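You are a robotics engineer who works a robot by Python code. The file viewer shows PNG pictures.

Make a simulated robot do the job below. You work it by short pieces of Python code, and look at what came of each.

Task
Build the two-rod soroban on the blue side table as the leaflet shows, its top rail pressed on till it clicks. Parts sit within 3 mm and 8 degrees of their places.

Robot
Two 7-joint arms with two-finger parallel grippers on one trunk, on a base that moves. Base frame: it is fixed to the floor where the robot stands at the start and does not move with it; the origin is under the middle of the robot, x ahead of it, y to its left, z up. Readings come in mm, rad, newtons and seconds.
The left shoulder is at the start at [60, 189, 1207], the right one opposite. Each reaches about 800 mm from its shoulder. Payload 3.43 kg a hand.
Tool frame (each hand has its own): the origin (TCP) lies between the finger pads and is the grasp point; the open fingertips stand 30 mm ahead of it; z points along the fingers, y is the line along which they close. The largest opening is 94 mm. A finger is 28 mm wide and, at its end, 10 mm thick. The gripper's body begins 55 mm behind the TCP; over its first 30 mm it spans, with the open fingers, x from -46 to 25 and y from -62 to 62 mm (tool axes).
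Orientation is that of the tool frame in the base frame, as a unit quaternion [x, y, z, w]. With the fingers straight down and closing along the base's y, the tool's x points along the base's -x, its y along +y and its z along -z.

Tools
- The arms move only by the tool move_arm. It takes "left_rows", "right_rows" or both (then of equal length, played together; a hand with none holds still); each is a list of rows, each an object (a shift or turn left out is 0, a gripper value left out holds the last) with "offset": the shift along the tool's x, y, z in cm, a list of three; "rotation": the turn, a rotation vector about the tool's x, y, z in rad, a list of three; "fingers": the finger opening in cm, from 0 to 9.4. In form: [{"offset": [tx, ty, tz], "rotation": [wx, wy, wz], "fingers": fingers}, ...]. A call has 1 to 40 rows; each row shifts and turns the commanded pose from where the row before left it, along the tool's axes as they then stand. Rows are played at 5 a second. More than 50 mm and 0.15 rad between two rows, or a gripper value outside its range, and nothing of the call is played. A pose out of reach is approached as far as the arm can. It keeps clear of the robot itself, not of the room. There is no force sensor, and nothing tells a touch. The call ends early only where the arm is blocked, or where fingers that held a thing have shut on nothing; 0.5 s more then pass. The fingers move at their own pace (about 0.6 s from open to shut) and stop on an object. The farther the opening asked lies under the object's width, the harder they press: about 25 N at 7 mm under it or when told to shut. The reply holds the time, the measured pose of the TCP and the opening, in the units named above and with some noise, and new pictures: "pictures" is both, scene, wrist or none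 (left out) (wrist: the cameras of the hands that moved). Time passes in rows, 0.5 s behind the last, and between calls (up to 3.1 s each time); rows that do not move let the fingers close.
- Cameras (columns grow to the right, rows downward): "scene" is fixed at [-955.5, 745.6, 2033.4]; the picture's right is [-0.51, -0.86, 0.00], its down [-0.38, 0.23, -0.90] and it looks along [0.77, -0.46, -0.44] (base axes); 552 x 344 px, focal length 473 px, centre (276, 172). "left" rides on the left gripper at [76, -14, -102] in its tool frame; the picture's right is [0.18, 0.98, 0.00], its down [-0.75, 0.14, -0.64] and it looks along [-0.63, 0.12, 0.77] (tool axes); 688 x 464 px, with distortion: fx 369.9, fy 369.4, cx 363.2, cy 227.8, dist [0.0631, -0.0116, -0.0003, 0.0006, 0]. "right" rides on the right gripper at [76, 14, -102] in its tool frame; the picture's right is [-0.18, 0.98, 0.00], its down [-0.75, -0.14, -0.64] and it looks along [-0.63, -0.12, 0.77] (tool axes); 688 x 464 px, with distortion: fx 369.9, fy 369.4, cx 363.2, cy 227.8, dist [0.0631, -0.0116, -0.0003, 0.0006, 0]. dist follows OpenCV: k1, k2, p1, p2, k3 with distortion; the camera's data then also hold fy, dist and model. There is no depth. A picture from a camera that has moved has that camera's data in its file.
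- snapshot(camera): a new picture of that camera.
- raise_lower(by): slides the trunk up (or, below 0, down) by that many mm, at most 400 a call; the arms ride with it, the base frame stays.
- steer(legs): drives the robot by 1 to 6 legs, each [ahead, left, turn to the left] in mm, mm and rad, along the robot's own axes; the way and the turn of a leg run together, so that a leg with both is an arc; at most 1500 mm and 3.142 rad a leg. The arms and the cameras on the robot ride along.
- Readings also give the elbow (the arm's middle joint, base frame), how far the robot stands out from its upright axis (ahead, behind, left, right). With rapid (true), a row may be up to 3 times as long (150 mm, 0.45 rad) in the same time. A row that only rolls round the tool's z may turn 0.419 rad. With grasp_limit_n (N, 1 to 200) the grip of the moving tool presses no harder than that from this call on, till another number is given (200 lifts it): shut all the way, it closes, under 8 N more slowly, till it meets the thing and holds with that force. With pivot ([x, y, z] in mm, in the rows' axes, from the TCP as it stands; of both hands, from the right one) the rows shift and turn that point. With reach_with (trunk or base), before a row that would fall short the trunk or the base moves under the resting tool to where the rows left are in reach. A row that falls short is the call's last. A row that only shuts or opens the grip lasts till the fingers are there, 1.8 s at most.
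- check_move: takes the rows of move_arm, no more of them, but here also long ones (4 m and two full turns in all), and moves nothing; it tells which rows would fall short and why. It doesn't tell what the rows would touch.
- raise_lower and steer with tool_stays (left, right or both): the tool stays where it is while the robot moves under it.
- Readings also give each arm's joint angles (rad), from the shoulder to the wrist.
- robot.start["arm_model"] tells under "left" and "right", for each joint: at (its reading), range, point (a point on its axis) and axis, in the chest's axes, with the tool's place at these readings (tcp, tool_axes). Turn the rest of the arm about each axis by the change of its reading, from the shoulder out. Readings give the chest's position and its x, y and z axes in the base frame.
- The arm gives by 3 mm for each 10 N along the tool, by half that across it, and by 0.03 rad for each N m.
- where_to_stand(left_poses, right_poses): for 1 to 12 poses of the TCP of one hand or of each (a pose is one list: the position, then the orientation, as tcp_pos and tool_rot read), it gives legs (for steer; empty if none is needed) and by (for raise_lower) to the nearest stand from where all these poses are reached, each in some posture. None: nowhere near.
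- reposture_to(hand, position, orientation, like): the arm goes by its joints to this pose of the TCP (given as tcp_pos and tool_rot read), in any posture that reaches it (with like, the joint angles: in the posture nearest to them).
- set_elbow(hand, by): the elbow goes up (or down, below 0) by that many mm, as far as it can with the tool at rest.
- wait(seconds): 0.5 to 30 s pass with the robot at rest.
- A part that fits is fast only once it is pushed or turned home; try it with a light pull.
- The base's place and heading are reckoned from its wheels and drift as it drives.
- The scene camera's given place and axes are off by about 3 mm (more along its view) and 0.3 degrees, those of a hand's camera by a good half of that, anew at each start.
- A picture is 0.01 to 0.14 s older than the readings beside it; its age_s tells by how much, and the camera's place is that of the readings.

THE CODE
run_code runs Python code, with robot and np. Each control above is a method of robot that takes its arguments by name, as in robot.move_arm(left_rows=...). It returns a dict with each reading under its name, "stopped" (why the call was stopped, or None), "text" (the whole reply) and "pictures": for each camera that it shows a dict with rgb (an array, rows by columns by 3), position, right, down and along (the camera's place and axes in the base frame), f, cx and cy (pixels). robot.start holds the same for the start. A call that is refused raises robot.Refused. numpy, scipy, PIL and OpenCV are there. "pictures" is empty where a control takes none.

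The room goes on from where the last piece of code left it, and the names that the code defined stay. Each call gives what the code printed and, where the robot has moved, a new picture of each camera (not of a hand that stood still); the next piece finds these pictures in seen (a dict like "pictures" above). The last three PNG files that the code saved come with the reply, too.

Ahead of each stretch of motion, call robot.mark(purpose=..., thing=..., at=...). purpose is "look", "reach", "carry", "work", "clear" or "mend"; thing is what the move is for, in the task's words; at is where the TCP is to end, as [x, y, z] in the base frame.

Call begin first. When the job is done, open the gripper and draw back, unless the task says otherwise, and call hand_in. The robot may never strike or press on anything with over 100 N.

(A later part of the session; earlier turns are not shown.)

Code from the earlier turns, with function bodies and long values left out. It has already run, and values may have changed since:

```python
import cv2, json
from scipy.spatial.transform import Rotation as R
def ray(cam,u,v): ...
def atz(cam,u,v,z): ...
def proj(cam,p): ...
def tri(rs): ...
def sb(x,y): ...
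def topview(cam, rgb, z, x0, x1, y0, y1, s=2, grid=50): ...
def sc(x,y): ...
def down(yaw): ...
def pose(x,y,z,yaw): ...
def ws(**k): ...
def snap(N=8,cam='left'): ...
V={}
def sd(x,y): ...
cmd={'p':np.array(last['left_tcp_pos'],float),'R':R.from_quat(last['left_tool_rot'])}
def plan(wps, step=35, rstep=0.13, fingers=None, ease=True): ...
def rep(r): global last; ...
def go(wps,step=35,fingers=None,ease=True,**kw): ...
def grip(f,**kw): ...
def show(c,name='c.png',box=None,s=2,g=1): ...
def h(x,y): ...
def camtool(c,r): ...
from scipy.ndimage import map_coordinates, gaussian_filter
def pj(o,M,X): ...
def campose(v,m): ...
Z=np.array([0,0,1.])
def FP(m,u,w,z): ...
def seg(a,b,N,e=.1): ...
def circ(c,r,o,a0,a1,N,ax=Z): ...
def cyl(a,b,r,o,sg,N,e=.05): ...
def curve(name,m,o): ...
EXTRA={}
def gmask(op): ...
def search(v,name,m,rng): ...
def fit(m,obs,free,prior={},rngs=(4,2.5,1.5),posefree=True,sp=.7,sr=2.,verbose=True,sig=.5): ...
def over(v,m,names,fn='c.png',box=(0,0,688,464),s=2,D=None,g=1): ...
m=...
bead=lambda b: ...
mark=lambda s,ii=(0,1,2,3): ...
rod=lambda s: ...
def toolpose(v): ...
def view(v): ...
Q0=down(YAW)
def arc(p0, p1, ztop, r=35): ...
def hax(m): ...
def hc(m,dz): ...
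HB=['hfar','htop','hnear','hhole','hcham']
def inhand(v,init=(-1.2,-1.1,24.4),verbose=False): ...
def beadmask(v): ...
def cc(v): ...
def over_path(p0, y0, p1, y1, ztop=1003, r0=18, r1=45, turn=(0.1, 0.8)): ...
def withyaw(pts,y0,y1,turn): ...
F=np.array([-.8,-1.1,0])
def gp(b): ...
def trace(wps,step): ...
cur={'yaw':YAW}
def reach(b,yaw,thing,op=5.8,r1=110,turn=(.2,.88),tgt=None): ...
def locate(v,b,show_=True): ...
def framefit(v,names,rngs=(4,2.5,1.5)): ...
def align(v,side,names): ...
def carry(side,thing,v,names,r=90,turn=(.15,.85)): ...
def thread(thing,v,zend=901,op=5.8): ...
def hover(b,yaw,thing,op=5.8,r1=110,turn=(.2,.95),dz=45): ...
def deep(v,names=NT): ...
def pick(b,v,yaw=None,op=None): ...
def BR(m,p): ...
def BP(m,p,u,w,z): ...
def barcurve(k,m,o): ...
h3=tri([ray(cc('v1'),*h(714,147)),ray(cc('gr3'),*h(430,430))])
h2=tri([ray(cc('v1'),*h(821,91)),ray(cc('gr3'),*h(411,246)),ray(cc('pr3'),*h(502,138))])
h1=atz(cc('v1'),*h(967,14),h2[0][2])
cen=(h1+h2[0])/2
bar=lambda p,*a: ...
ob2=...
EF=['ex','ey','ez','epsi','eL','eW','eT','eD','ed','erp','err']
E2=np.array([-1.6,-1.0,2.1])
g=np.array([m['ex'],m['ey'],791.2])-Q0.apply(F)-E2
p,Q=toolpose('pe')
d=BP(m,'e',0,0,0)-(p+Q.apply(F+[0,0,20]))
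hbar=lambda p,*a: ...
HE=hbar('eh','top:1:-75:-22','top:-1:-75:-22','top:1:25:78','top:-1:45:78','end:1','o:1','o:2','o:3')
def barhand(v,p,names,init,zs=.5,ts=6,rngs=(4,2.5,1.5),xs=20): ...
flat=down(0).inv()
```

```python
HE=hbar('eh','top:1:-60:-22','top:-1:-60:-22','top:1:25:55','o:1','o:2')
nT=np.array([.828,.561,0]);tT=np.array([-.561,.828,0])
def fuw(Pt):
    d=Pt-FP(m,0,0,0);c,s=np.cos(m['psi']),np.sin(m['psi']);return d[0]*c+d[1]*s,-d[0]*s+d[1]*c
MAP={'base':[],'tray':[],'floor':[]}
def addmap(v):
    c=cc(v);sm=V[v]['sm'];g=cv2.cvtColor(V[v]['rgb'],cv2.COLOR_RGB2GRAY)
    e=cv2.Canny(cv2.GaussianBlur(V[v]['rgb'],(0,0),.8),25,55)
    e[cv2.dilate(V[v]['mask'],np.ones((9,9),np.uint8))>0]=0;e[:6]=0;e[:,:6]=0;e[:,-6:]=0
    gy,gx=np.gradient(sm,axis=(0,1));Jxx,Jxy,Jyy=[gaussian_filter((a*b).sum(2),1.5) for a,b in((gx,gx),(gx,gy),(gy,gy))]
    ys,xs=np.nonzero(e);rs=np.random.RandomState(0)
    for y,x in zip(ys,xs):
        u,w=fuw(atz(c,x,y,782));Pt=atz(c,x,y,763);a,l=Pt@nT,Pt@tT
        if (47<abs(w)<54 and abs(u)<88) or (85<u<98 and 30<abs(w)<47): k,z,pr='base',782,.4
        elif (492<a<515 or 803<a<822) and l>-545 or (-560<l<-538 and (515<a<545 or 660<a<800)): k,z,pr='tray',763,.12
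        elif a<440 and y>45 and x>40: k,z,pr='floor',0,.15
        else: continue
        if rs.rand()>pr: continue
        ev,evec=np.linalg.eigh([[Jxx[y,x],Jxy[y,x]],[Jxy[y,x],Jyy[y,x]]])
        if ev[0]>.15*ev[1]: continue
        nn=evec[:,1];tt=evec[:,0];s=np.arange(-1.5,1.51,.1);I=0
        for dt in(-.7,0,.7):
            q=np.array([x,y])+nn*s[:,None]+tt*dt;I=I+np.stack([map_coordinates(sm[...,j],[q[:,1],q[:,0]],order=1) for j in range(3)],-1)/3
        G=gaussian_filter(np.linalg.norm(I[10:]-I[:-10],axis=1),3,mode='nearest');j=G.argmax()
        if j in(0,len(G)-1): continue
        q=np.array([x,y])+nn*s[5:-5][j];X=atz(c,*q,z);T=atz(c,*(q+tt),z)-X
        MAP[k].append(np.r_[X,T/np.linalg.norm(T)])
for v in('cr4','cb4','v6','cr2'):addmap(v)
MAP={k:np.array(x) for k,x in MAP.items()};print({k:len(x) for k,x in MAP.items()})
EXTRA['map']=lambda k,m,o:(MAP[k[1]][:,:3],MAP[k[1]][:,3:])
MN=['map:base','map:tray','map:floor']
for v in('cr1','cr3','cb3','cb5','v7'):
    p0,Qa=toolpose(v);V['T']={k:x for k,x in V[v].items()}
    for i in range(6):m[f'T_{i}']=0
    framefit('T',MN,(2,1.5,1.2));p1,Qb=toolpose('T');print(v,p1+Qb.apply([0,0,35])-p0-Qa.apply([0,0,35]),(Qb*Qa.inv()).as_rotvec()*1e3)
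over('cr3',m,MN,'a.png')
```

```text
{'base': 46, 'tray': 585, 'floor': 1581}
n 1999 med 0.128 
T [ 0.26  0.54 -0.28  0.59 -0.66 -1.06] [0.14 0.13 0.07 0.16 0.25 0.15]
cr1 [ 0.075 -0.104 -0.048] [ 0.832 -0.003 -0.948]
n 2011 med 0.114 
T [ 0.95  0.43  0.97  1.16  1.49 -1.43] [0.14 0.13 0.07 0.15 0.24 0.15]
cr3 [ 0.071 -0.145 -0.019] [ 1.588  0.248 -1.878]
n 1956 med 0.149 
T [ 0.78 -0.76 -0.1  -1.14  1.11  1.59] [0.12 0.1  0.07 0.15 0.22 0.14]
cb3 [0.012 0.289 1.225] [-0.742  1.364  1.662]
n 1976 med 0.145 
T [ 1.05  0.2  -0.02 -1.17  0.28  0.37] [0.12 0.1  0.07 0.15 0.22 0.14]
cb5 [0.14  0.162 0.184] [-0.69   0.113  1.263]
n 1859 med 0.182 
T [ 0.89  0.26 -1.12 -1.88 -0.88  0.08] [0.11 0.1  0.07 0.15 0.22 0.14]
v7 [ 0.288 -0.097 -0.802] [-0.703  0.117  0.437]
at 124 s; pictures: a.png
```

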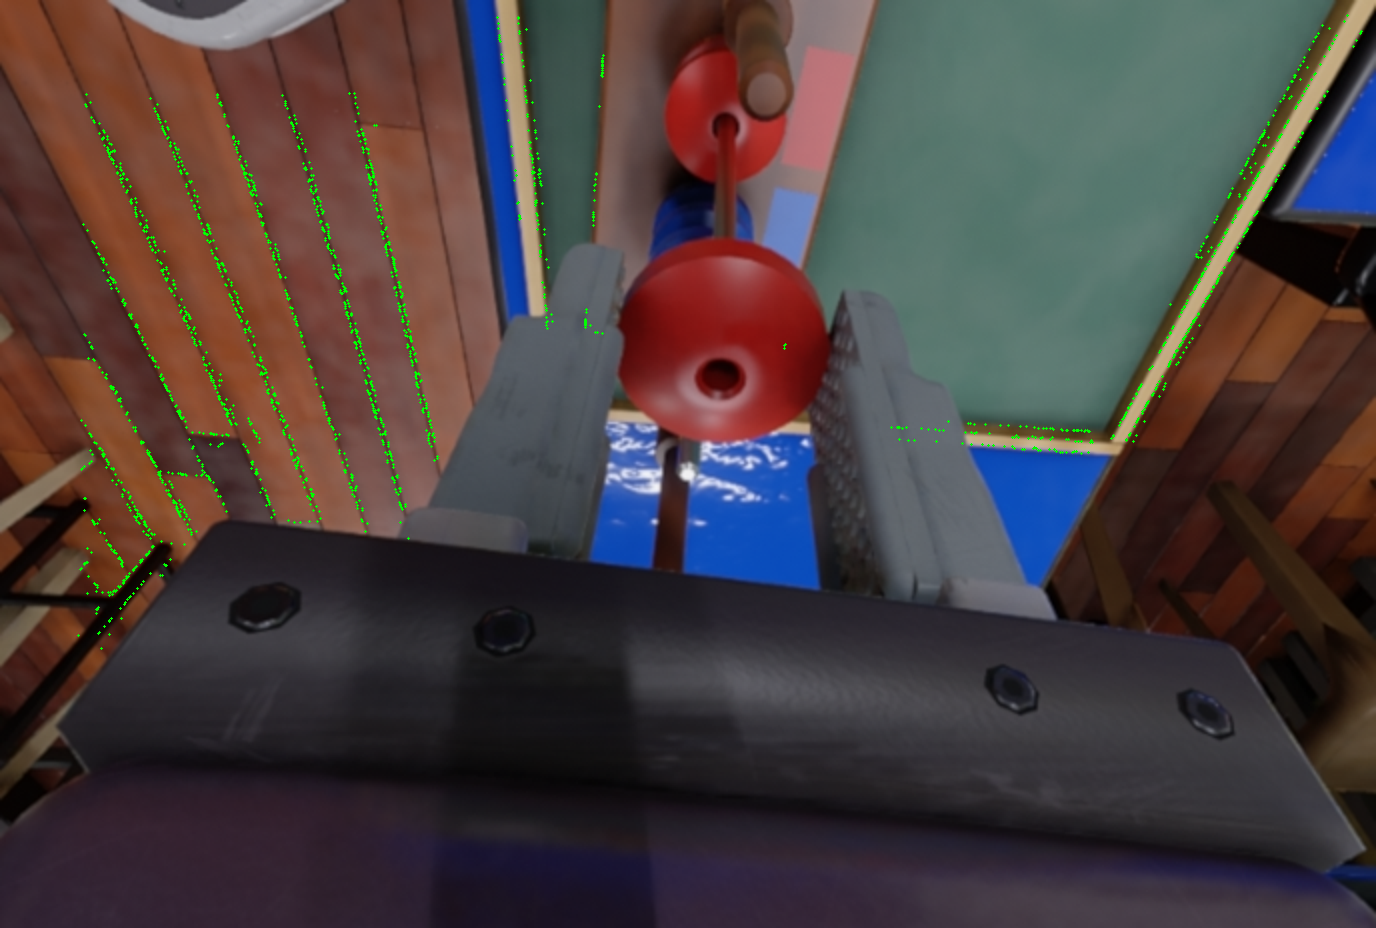

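```python
def barmask(v,wide=0):
    M=gmask(V[v]['op']);cv2.fillPoly(M,[np.array([(350-wide,0),(447+wide,0),(410+wide,145),(370+wide,295),(320-wide,295),(332-wide,128)],np.int32)],1);V[v]['mask']=M
def baralign(v,p,names,key,wide=0,extra=[],rngs=(3,2,1.5,1.2)):
    barmask(v,wide);framefit(v,MN+extra,rngs);cur[key]=barhand(v,p,names,cur[key])
    P_,Q=toolpose(v);print('cmd err',P_-cmd['p'],(Q*cmd['R'].inv()).as_rotvec()*1e3)
    T=m[p[0]+'T'];offs=[BP(m,p,s*68,0,-T)-FP(m,s*68,0,m['hp']) for s in(-1,1)]
    print('OFFSETS at posts',offs,'dpsi',m[p+'psi']-m['psi'])
    over(v,m,MN+names+extra+['post:R:1','post:R:-1','stack:R','stack:B'],'a.png');return offs
EXTRA['stack']=lambda k,m,o:circ(FP(m,m['d']*(1 if k[1]=='B' else -1),0,81),21,o,0,350,36)
def barcarry(p,key,thing,zend):
    T=m[p[0]+'T'];yaw=m['psi']-.0025;Qb=down(yaw)
    tgt=FP(m,0,0,m['hp']+7)-Qb.apply(cur[key][0]+[0,0,T])-[-.4,-1.4,2.6]
    robot.mark(purpose='carry',thing=thing,at=[float(tgt[0]),float(tgt[1]),zend])
    go(over_path(cmd['p'],cur['yaw'],tgt,yaw,ztop=tgt[2]+15,r0=130,r1=12,turn=(.15,.85)),step=30);cur['yaw']=yaw
barcarry('eh','e','white beam',921.)
view('ce');offs=baralign('ce','eh',HE,'e')
```

```text
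t 128.1 tcp [703.6  -4.7 988.2] err [-1.5 -0.8  2. ] rerr [0.004 0.002 0.007] open 23.0 chest [222.2, -161.1, 1207.1] stop None
ce camTCP [705.25  -5.   989.06] err [ 0.16 -1.05  2.86] [0.003 0.002 0.006]
n 2052 med 0.176 
ce [-0.13  0.07  0.08 -1.1   1.47 -0.96] [0.13 0.11 0.07 0.15 0.23 0.15]
n 56 med 0.104 ehx=704.03(0.09), ehy=-6.10(0.11), ehz=967.98(0.23), ehpsi=-1.0909(0.00), ehra=-1.81(3.96), ehrb=3.77(3.38)
ce bar in tool [-0.551 -1.214 21.152] [0.162 0.923 0.844]
cmd err [-0.173 -1.142  2.932] [1.624 3.064 4.944]
OFFSETS at posts [array([-0.096,  0.234,  7.616]), array([0.3  , 0.441, 7.103])] dpsi 0.0032872584997938326
at 128 s; pictures: scene, left, a.png
```

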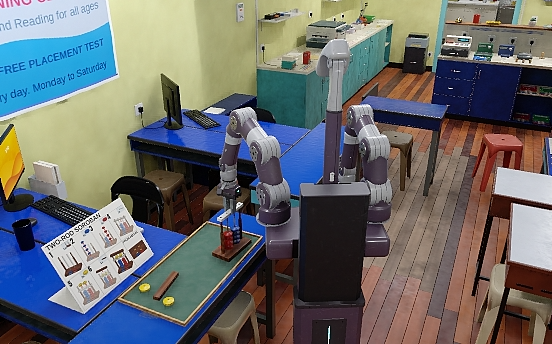

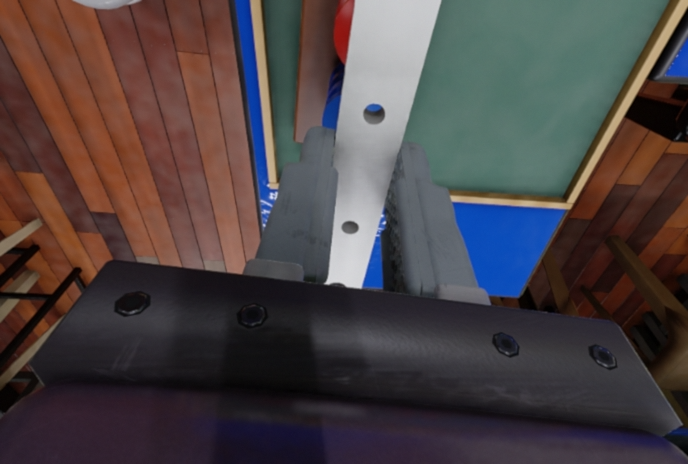

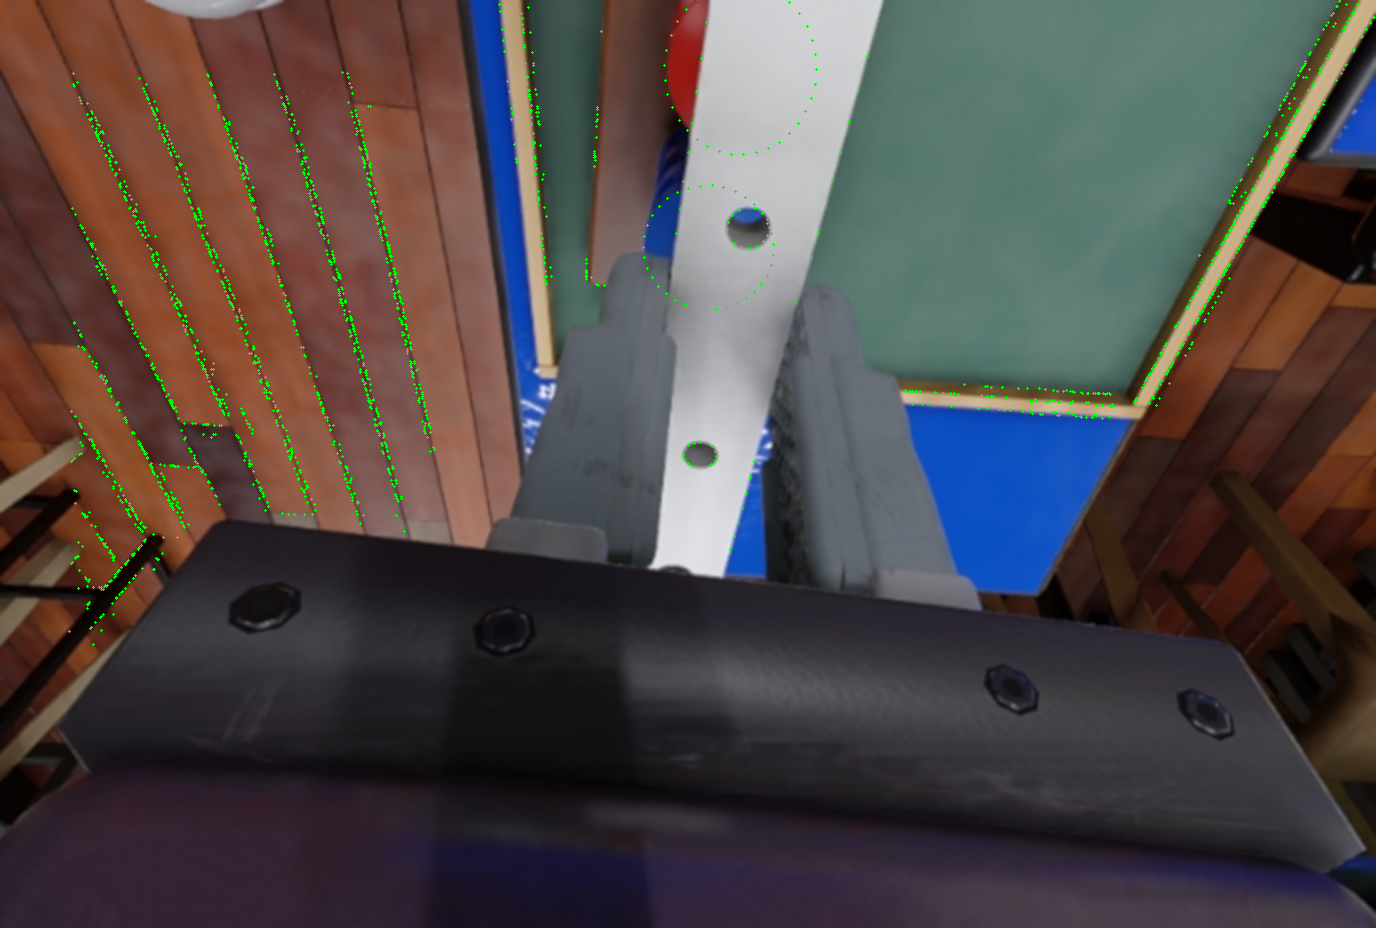

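```python
cur['yaw']-=.002
go([(cmd['p']+[0,0,-5],down(cur['yaw'])),(cmd['p']+[0.1,0,-28],down(cur['yaw']))],step=5)
view('ce2');offs=baralign('ce2','eh',HE[:3],'e',extra=[]);show(V['ce2'],'b.png',(200,0,520,320),3)
```

```text
t 129.7 tcp [704.7  -5.8 958.7] err [-0.5 -1.9  0.5] rerr [0.003 0.001 0.   ] open 23.0 chest [222.0, -161.2, 1207.1] stop None
ce2 camTCP [704.54  -5.3  959.98] err [-0.65 -1.35  1.78] [ 0.001  0.001 -0.002]
n 1987 med 0.173 
ce2 [ 0.66 -0.89  0.23  0.03  1.74  0.9 ] [0.12 0.12 0.06 0.15 0.23 0.14]
n 22 med 0.103 ehx=704.02(9.08), ehy=-6.82(17.77), ehz=938.88(0.35), ehpsi=-1.0987(0.00), ehra=-1.63(3.99), ehrb=2.07(5.57)
ce2 bar in tool [-0.173 -1.206 21.246] [ 0.084 -0.329  0.811]
cmd err [-0.12  -2.199  1.92 ] [ 1.349  2.62  -0.804]
OFFSETS at posts [array([  0.375,  -0.255, -21.606]), array([ -0.169,  -0.534, -21.887])] dpsi -0.004493565894043483
at 130 s; pictures: scene, left, a.png, b.png
```

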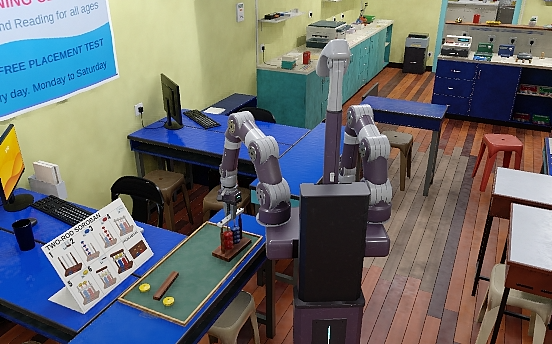

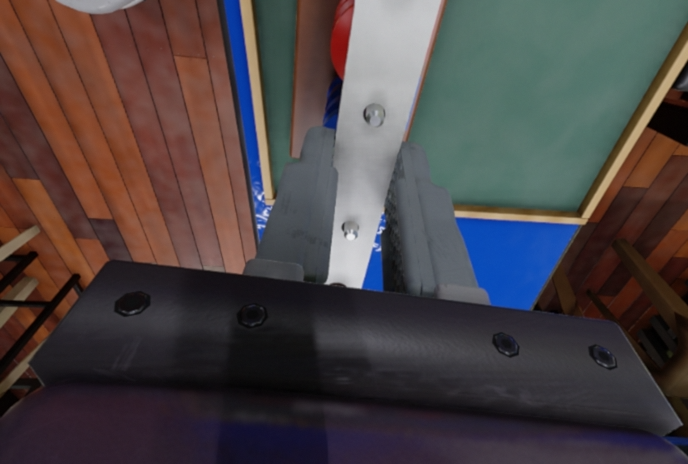

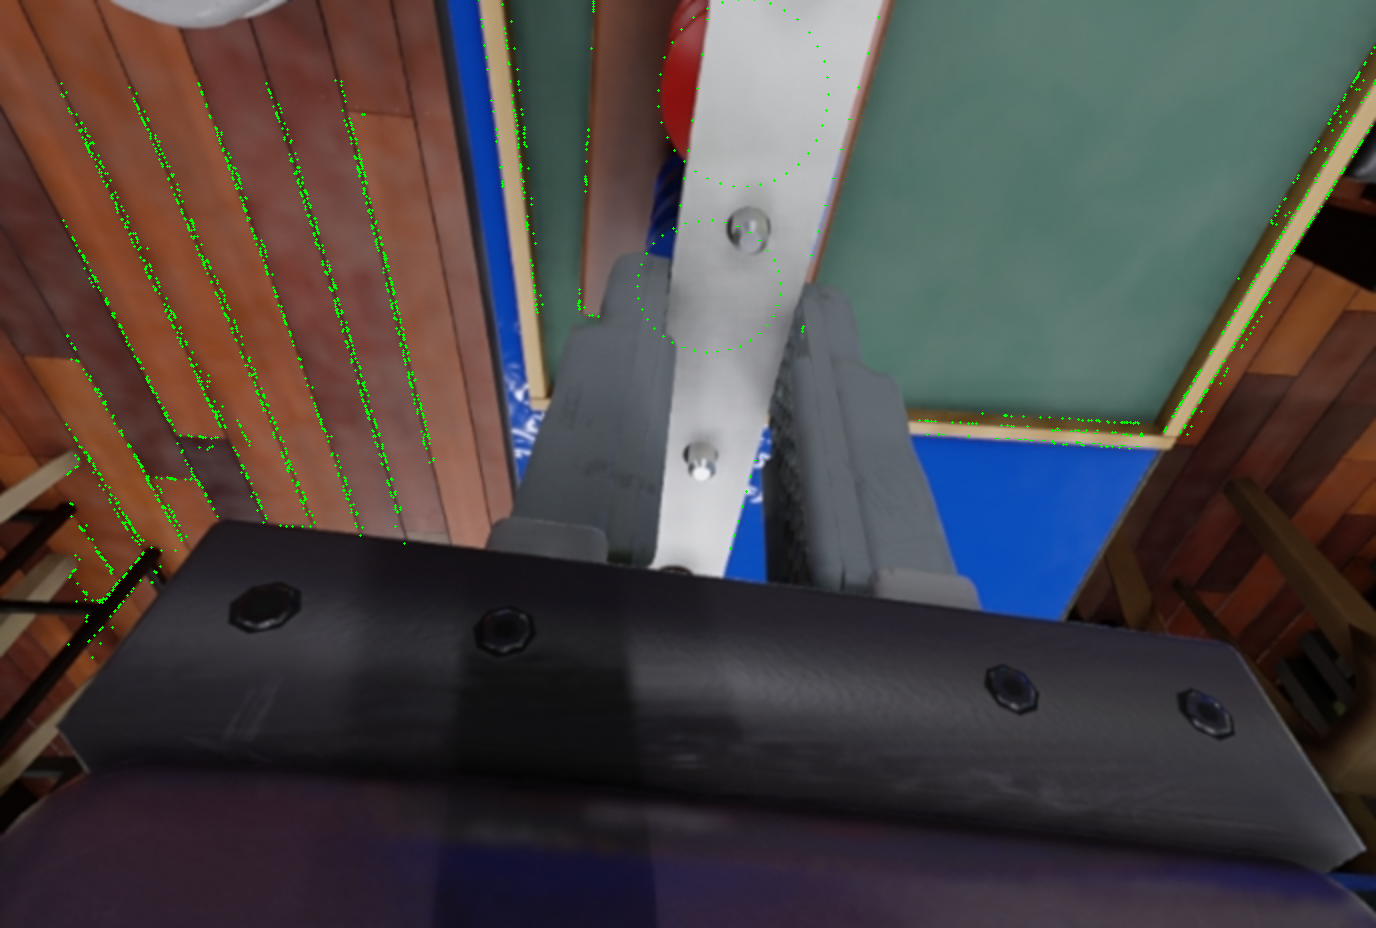

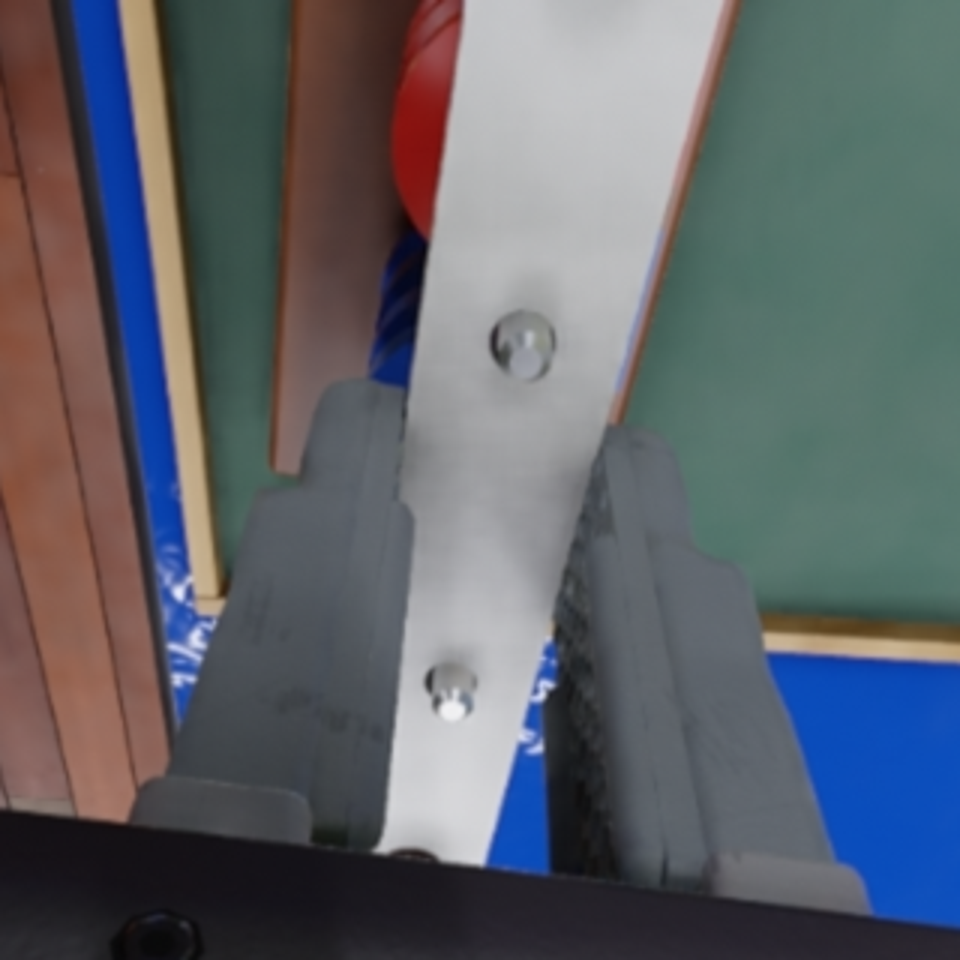

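```python
go([(cmd['p']+[0.2,.3,-38.3],down(cur['yaw']))],step=10)
view('ce3');offs=baralign('ce3','eh',HE[:3],'e',extra=[])
robot.mark(purpose='clear',thing='white beam',at=[float(cmd['p'][0]),float(cmd['p'][1]),990.])
grip(5.0);view('ce4');barmask('ce4');framefit('ce4',MN,(3,2,1.5));barhand('ce4','eh',HE[:3]+hbar('eh','top:-1:-20:55'),cur['e'],zs=2)
print('expected top',m['zb']+m['hs']+11.9)
show(V['ce4'],'a.png');S5=snap(6,'scene');show(S5,'b.png',(200,190,270,270),12)
```

```text
t 131.2 tcp [704.4  -5.5 921.3] err [-1.  -1.9  1.4] rerr [0.001 0.002 0.   ] open 23.0 chest [222.2, -161.3, 1207.1] stop None
ce3 camTCP [705.21  -7.07 923.17] err [-0.18 -3.42  3.27] [0.002 0.003 0.002]
n 1820 med 0.173 
ce3 [-0.02  0.91 -1.79 -0.36  0.87 -1.81] [0.12 0.13 0.06 0.15 0.22 0.14]
n 23 med 0.104 ehx=703.85(9.11), ehy=-6.78(17.79), ehz=900.04(0.35), ehpsi=-1.0972(0.00), ehra=-2.31(3.99), ehrb=1.27(5.58)
ce3 bar in tool [ 0.01  -1.186 21.336] [ 0.009 -1.532  1.168]
cmd err [-0.407 -2.633  1.469] [1.43  3.343 0.309]
OFFSETS at posts [array([  0.118,  -0.274, -60.5  ]), array([ -0.248,  -0.462, -60.672])] dpsi -0.003021376850424584
t 131.7 tcp [704.2  -5.8 921.2] err [-1.2 -2.2  1.3] rerr [0.002 0.003 0.   ] open 50.2 chest [222.1, -161.4, 1207.1] stop None
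ce4 camTCP [704.97  -7.31 923.03] err [-0.43 -3.67  3.13] [0.001 0.004 0.002]
n 1716 med 0.181 
ce4 [ 0.03  0.71 -1.82 -0.31  0.76 -1.94] [0.12 0.12 0.06 0.15 0.23 0.15]
n 42 med 0.103 ehx=703.98(9.12), ehy=-7.04(17.80), ehz=899.75(0.34), ehpsi=-1.0976(0.00), ehra=-3.54(4.00), ehrb=0.50(5.02)
ce4 bar in tool [ 0.022 -0.797 21.453] [ 0.004 -2.558  1.094]
expected top 900.6031182949183
at 132 s; pictures: scene, left, a.png, b.png
```

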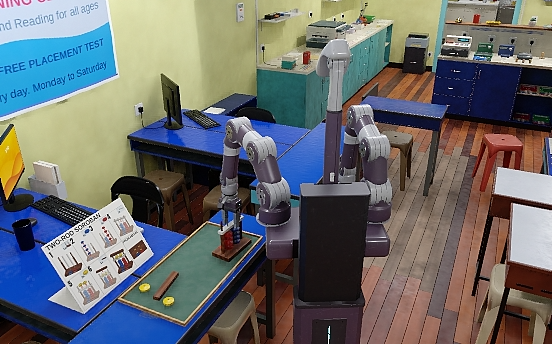

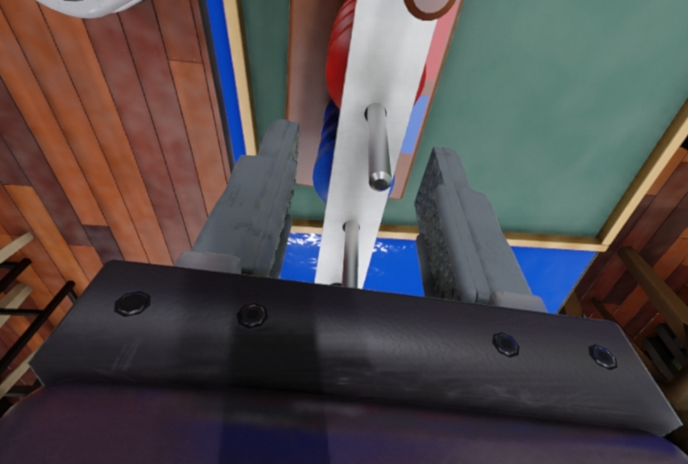

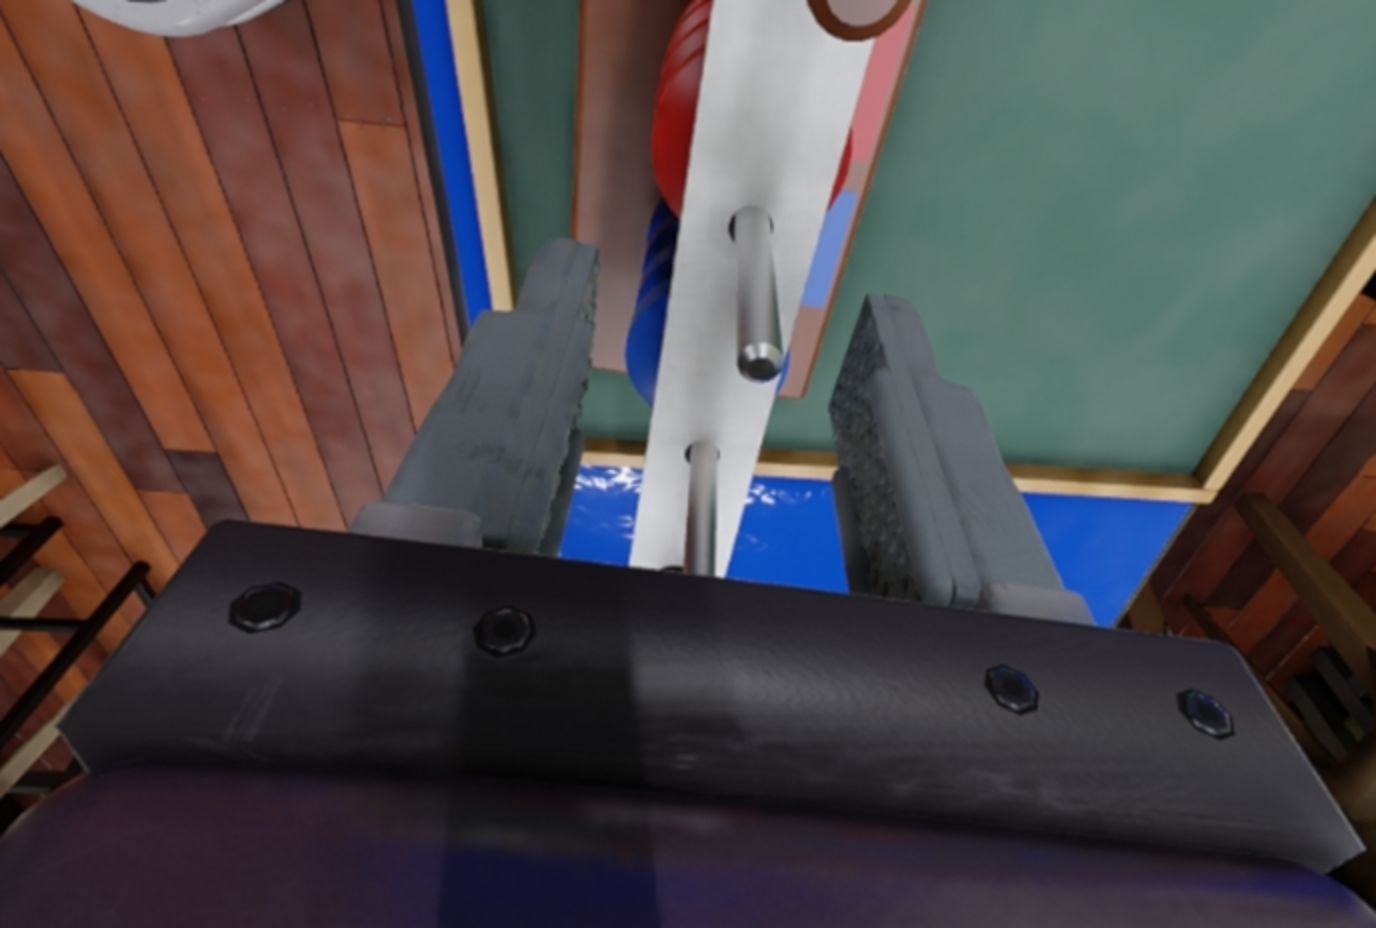

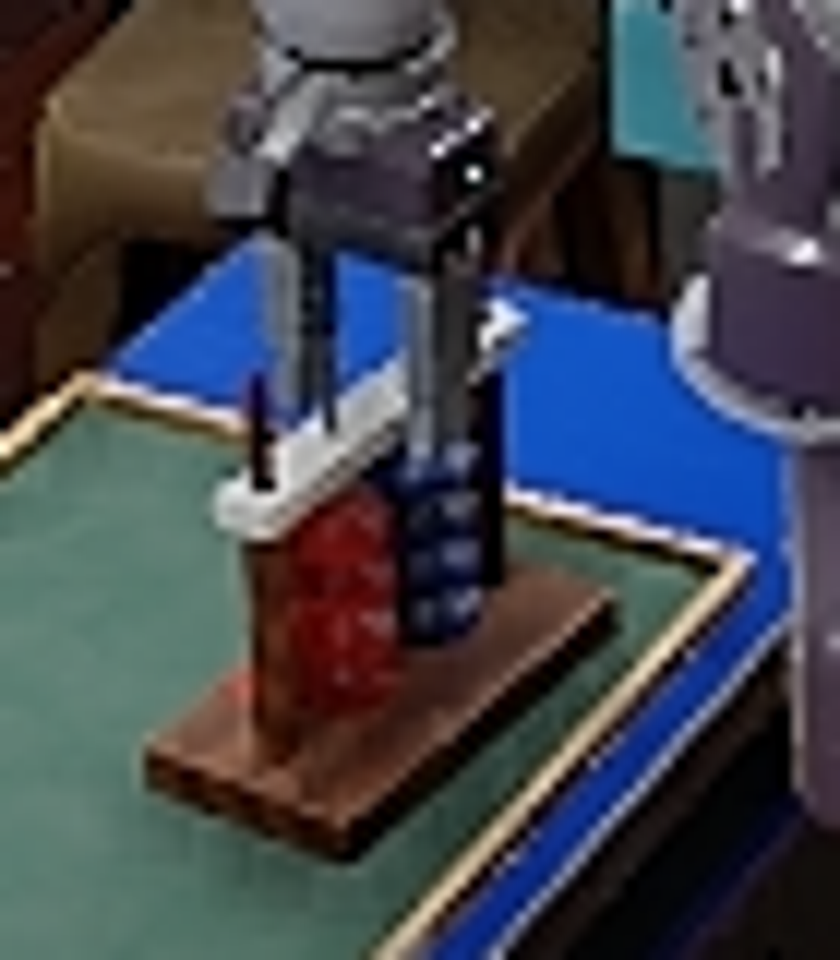

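```python
print(tri([ray(cc('v1'),*h(1097,238)),ray(cc('pe'),*h(1274,71))]))
for z in (776,779,782):
    print(z,[atz(cc('v1'),*h(*p),z)[:2] for p in[(752,427),(780,464),(1128,302),(1110,253)]])
print([atz(cc('v1'),*h(*p),759)[:2] for p in[(751,411),(1097,238)]])
show(V['pe'],'a.png',(480,0,688,330),3.5,g=.6);show(V['v1'],'b.png',(360,100,580,250),5,g=.6);show(V['gr4'],'c.png',g=.7)
```

```text
(array([543.438, 395.067, 759.626]), [0.30486204037017145, 0.3048620403702682])
776 [array([653.761, 271.162]), array([674.271, 289.6  ]), array([561.793, 412.1  ]), array([543.018, 393.98 ])]
779 [array([651.509, 270.647]), array([671.802, 288.89 ]), array([560.515, 410.093]), array([541.94 , 392.164])]
782 [array([649.257, 270.133]), array([669.333, 288.18 ]), array([559.237, 408.085]), array([540.861, 390.349])]
[array([656.662, 271.591]), array([543.887, 395.708])]
at 132 s; pictures: a.png, b.png, c.png
```

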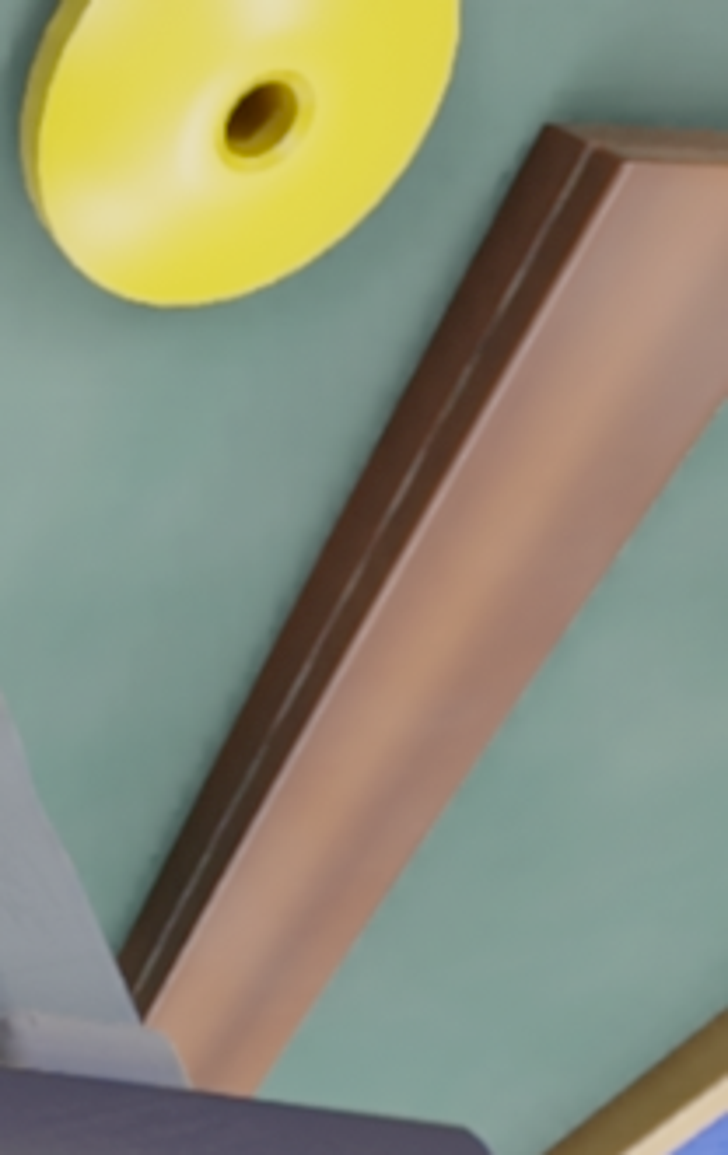

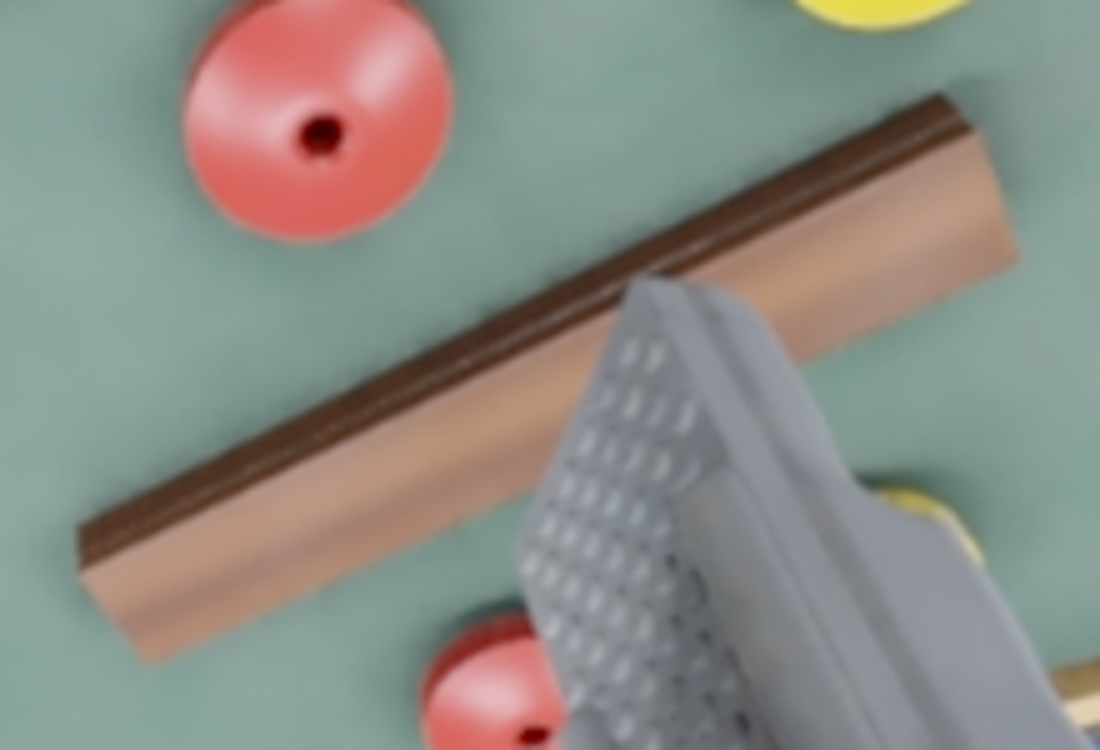

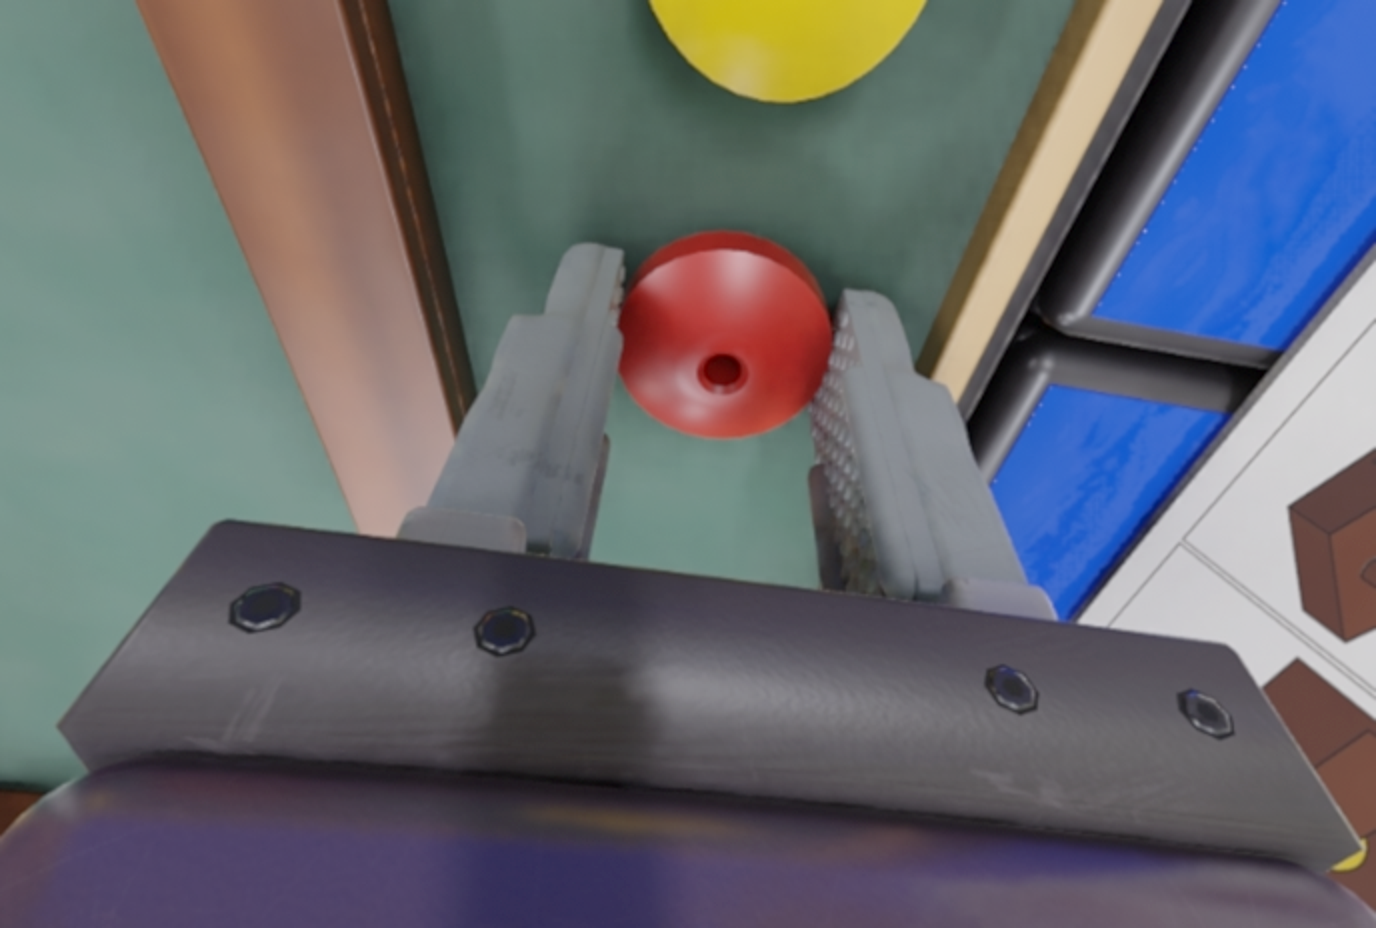

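```python
E=np.array([-1.6,-1.1,2.0])
hover('y1',-.87,'first yellow bead',op=5.0,r1=130,dz=60)
show(V['py1'])
```

```text
t 136.3 tcp [510.4 368.4 854.1] err [-1.3 -1.7  2.5] rerr [ 0.003  0.005 -0.001] open 50.2 chest [222.8, -160.0, 1206.2] stop None
py1 camTCP [510.53 367.47 854.39] err [-1.21 -2.65  2.79] [ 0.001  0.002 -0.001]
n 45 med 0.135 y1x=509.34(0.06), y1y=367.99(0.06)
shift [-0.194  0.183]
at 136 s; pictures: scene, left, a.png, c.png
```

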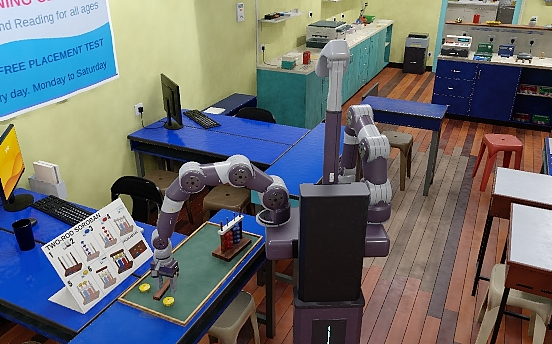

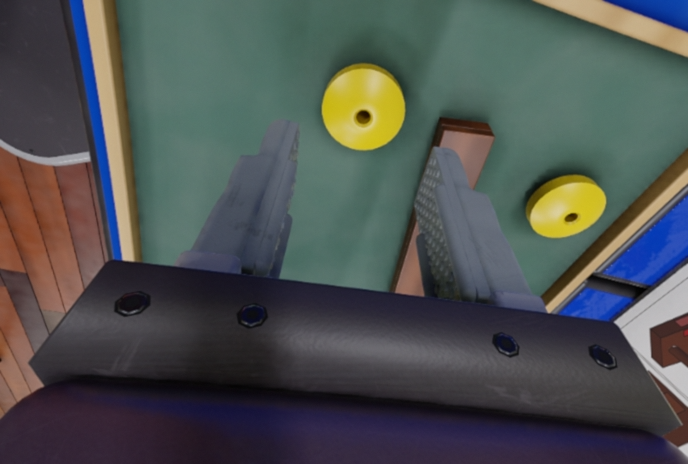

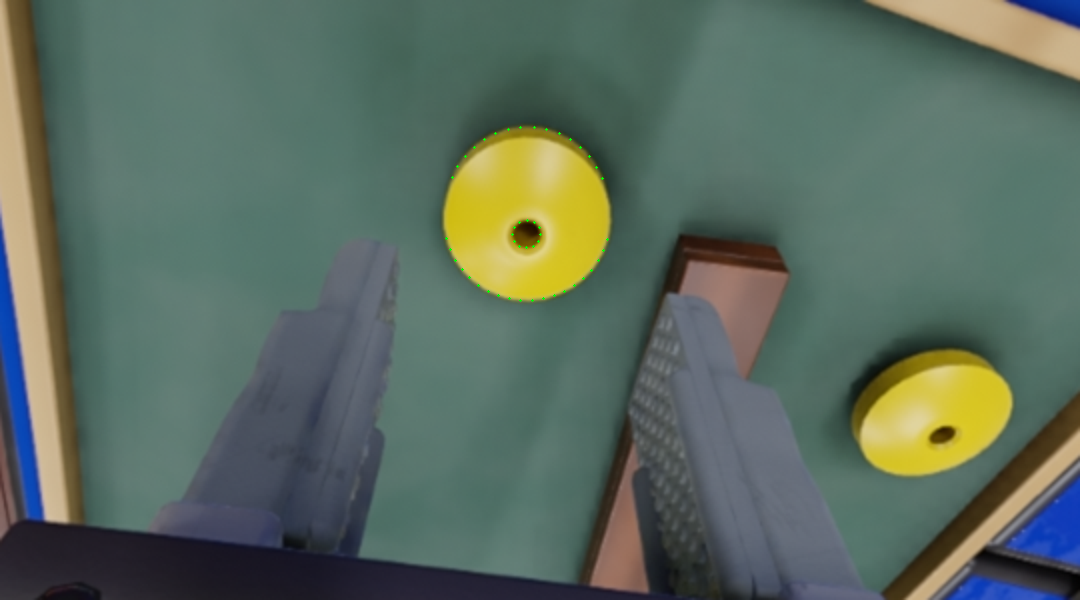

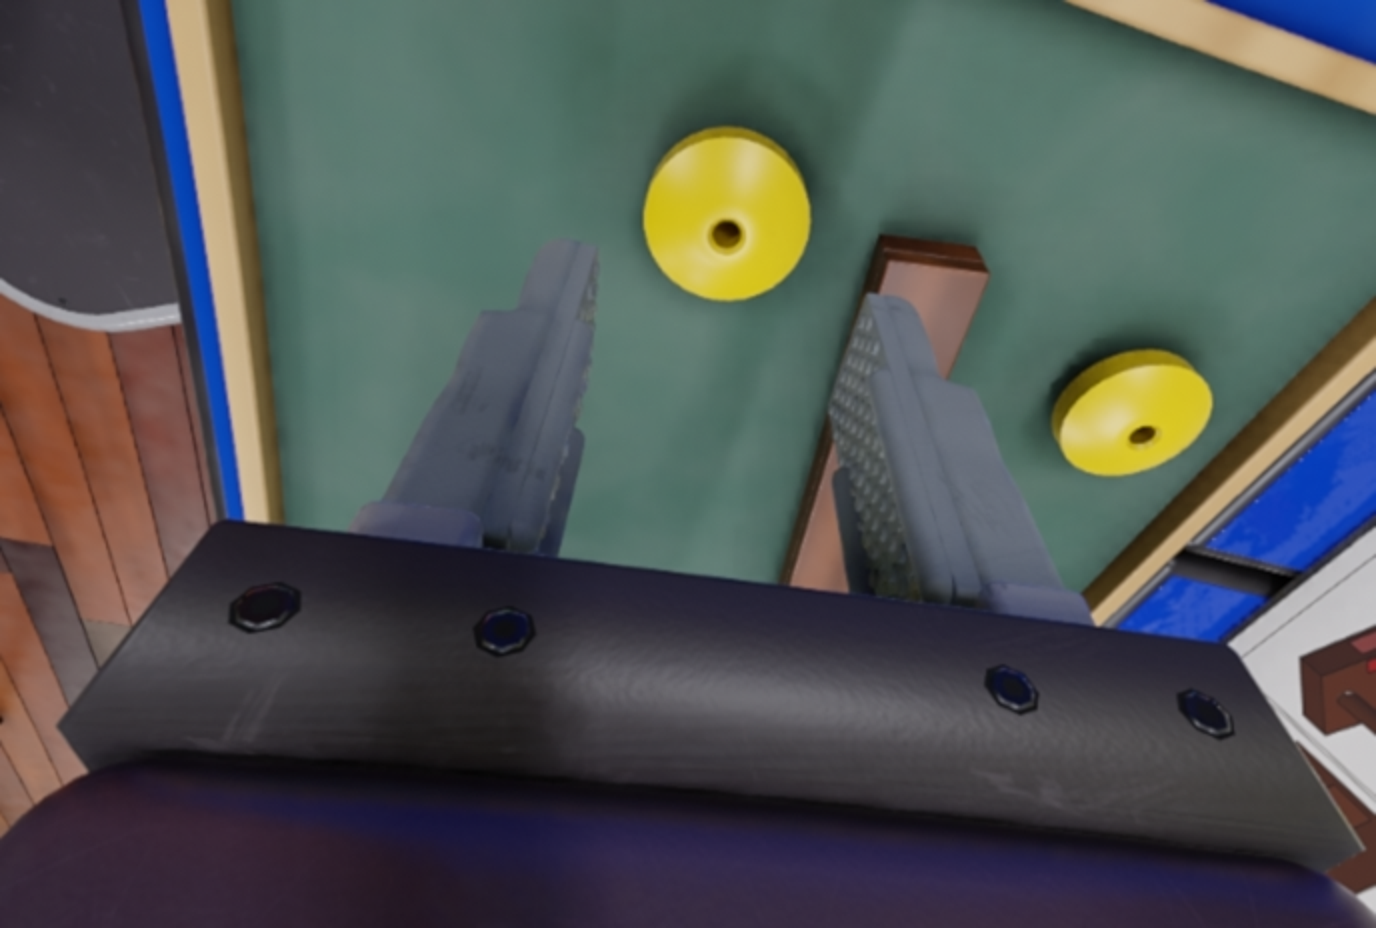

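```python
locate('py1','y2',False)
pick('y1','py1')
NB=MN+mark('B',(2,))+['ptip:B']
carry('B','first yellow bead','cy1',NB,r=130)
over('cy1',m,['tip:R','ptip:B','rod:B:1:120:150','rod:B:-1:120:150']+mark('B',(2,))+HB,'a.png',(250,0,490,260),4)
```

```text
n 48 med 0.112 y2x=637.05(0.08), y2y=423.86(0.07)
shift [-0.405 -0.053]
t 137.7 tcp [508.4 369.  792.8] err [-2.5 -2.9  1.5] rerr [ 0.003  0.005 -0.001] open 50.2 chest [222.8, -159.9, 1206.2] stop None
t 138.8 tcp [508.5 369.  792.7] err [-2.4 -2.9  1.4] rerr [-0.     0.004 -0.001] open 40.5 chest [222.7, -160.1, 1206.2] stop None
gy1 camTCP [508.32 368.99 793.1 ] err [-2.62 -2.95  1.8 ] [0.001 0.006 0.001]
gy1 bead in tool [-1.88 -1.16 23.4 ] tilt -12 -3
t 143.5 tcp [714.  -28.6 986.5] err [-2.8 -2.5  0.6] rerr [-0.003 -0.001  0.004] open 40.5 chest [222.2, -161.4, 1206.8] stop None
cy1 camTCP [714.06 -29.31 987.75] err [-2.72 -3.21  1.89] [-0.001 -0.001  0.004]
n 1909 med 0.168 
cy1 [ 1.49  0.6  -0.23 -0.26  0.8  -0.06] [0.1  0.09 0.07 0.14 0.21 0.14]
cy1 bead in tool [-2.13 -1.11 23.66] tilt -22 0
cmd err [-1.324 -2.641  1.64 ] OFFSET [-0.233 -1.677 12.512]
at 143 s; pictures: scene, left, a.png
```

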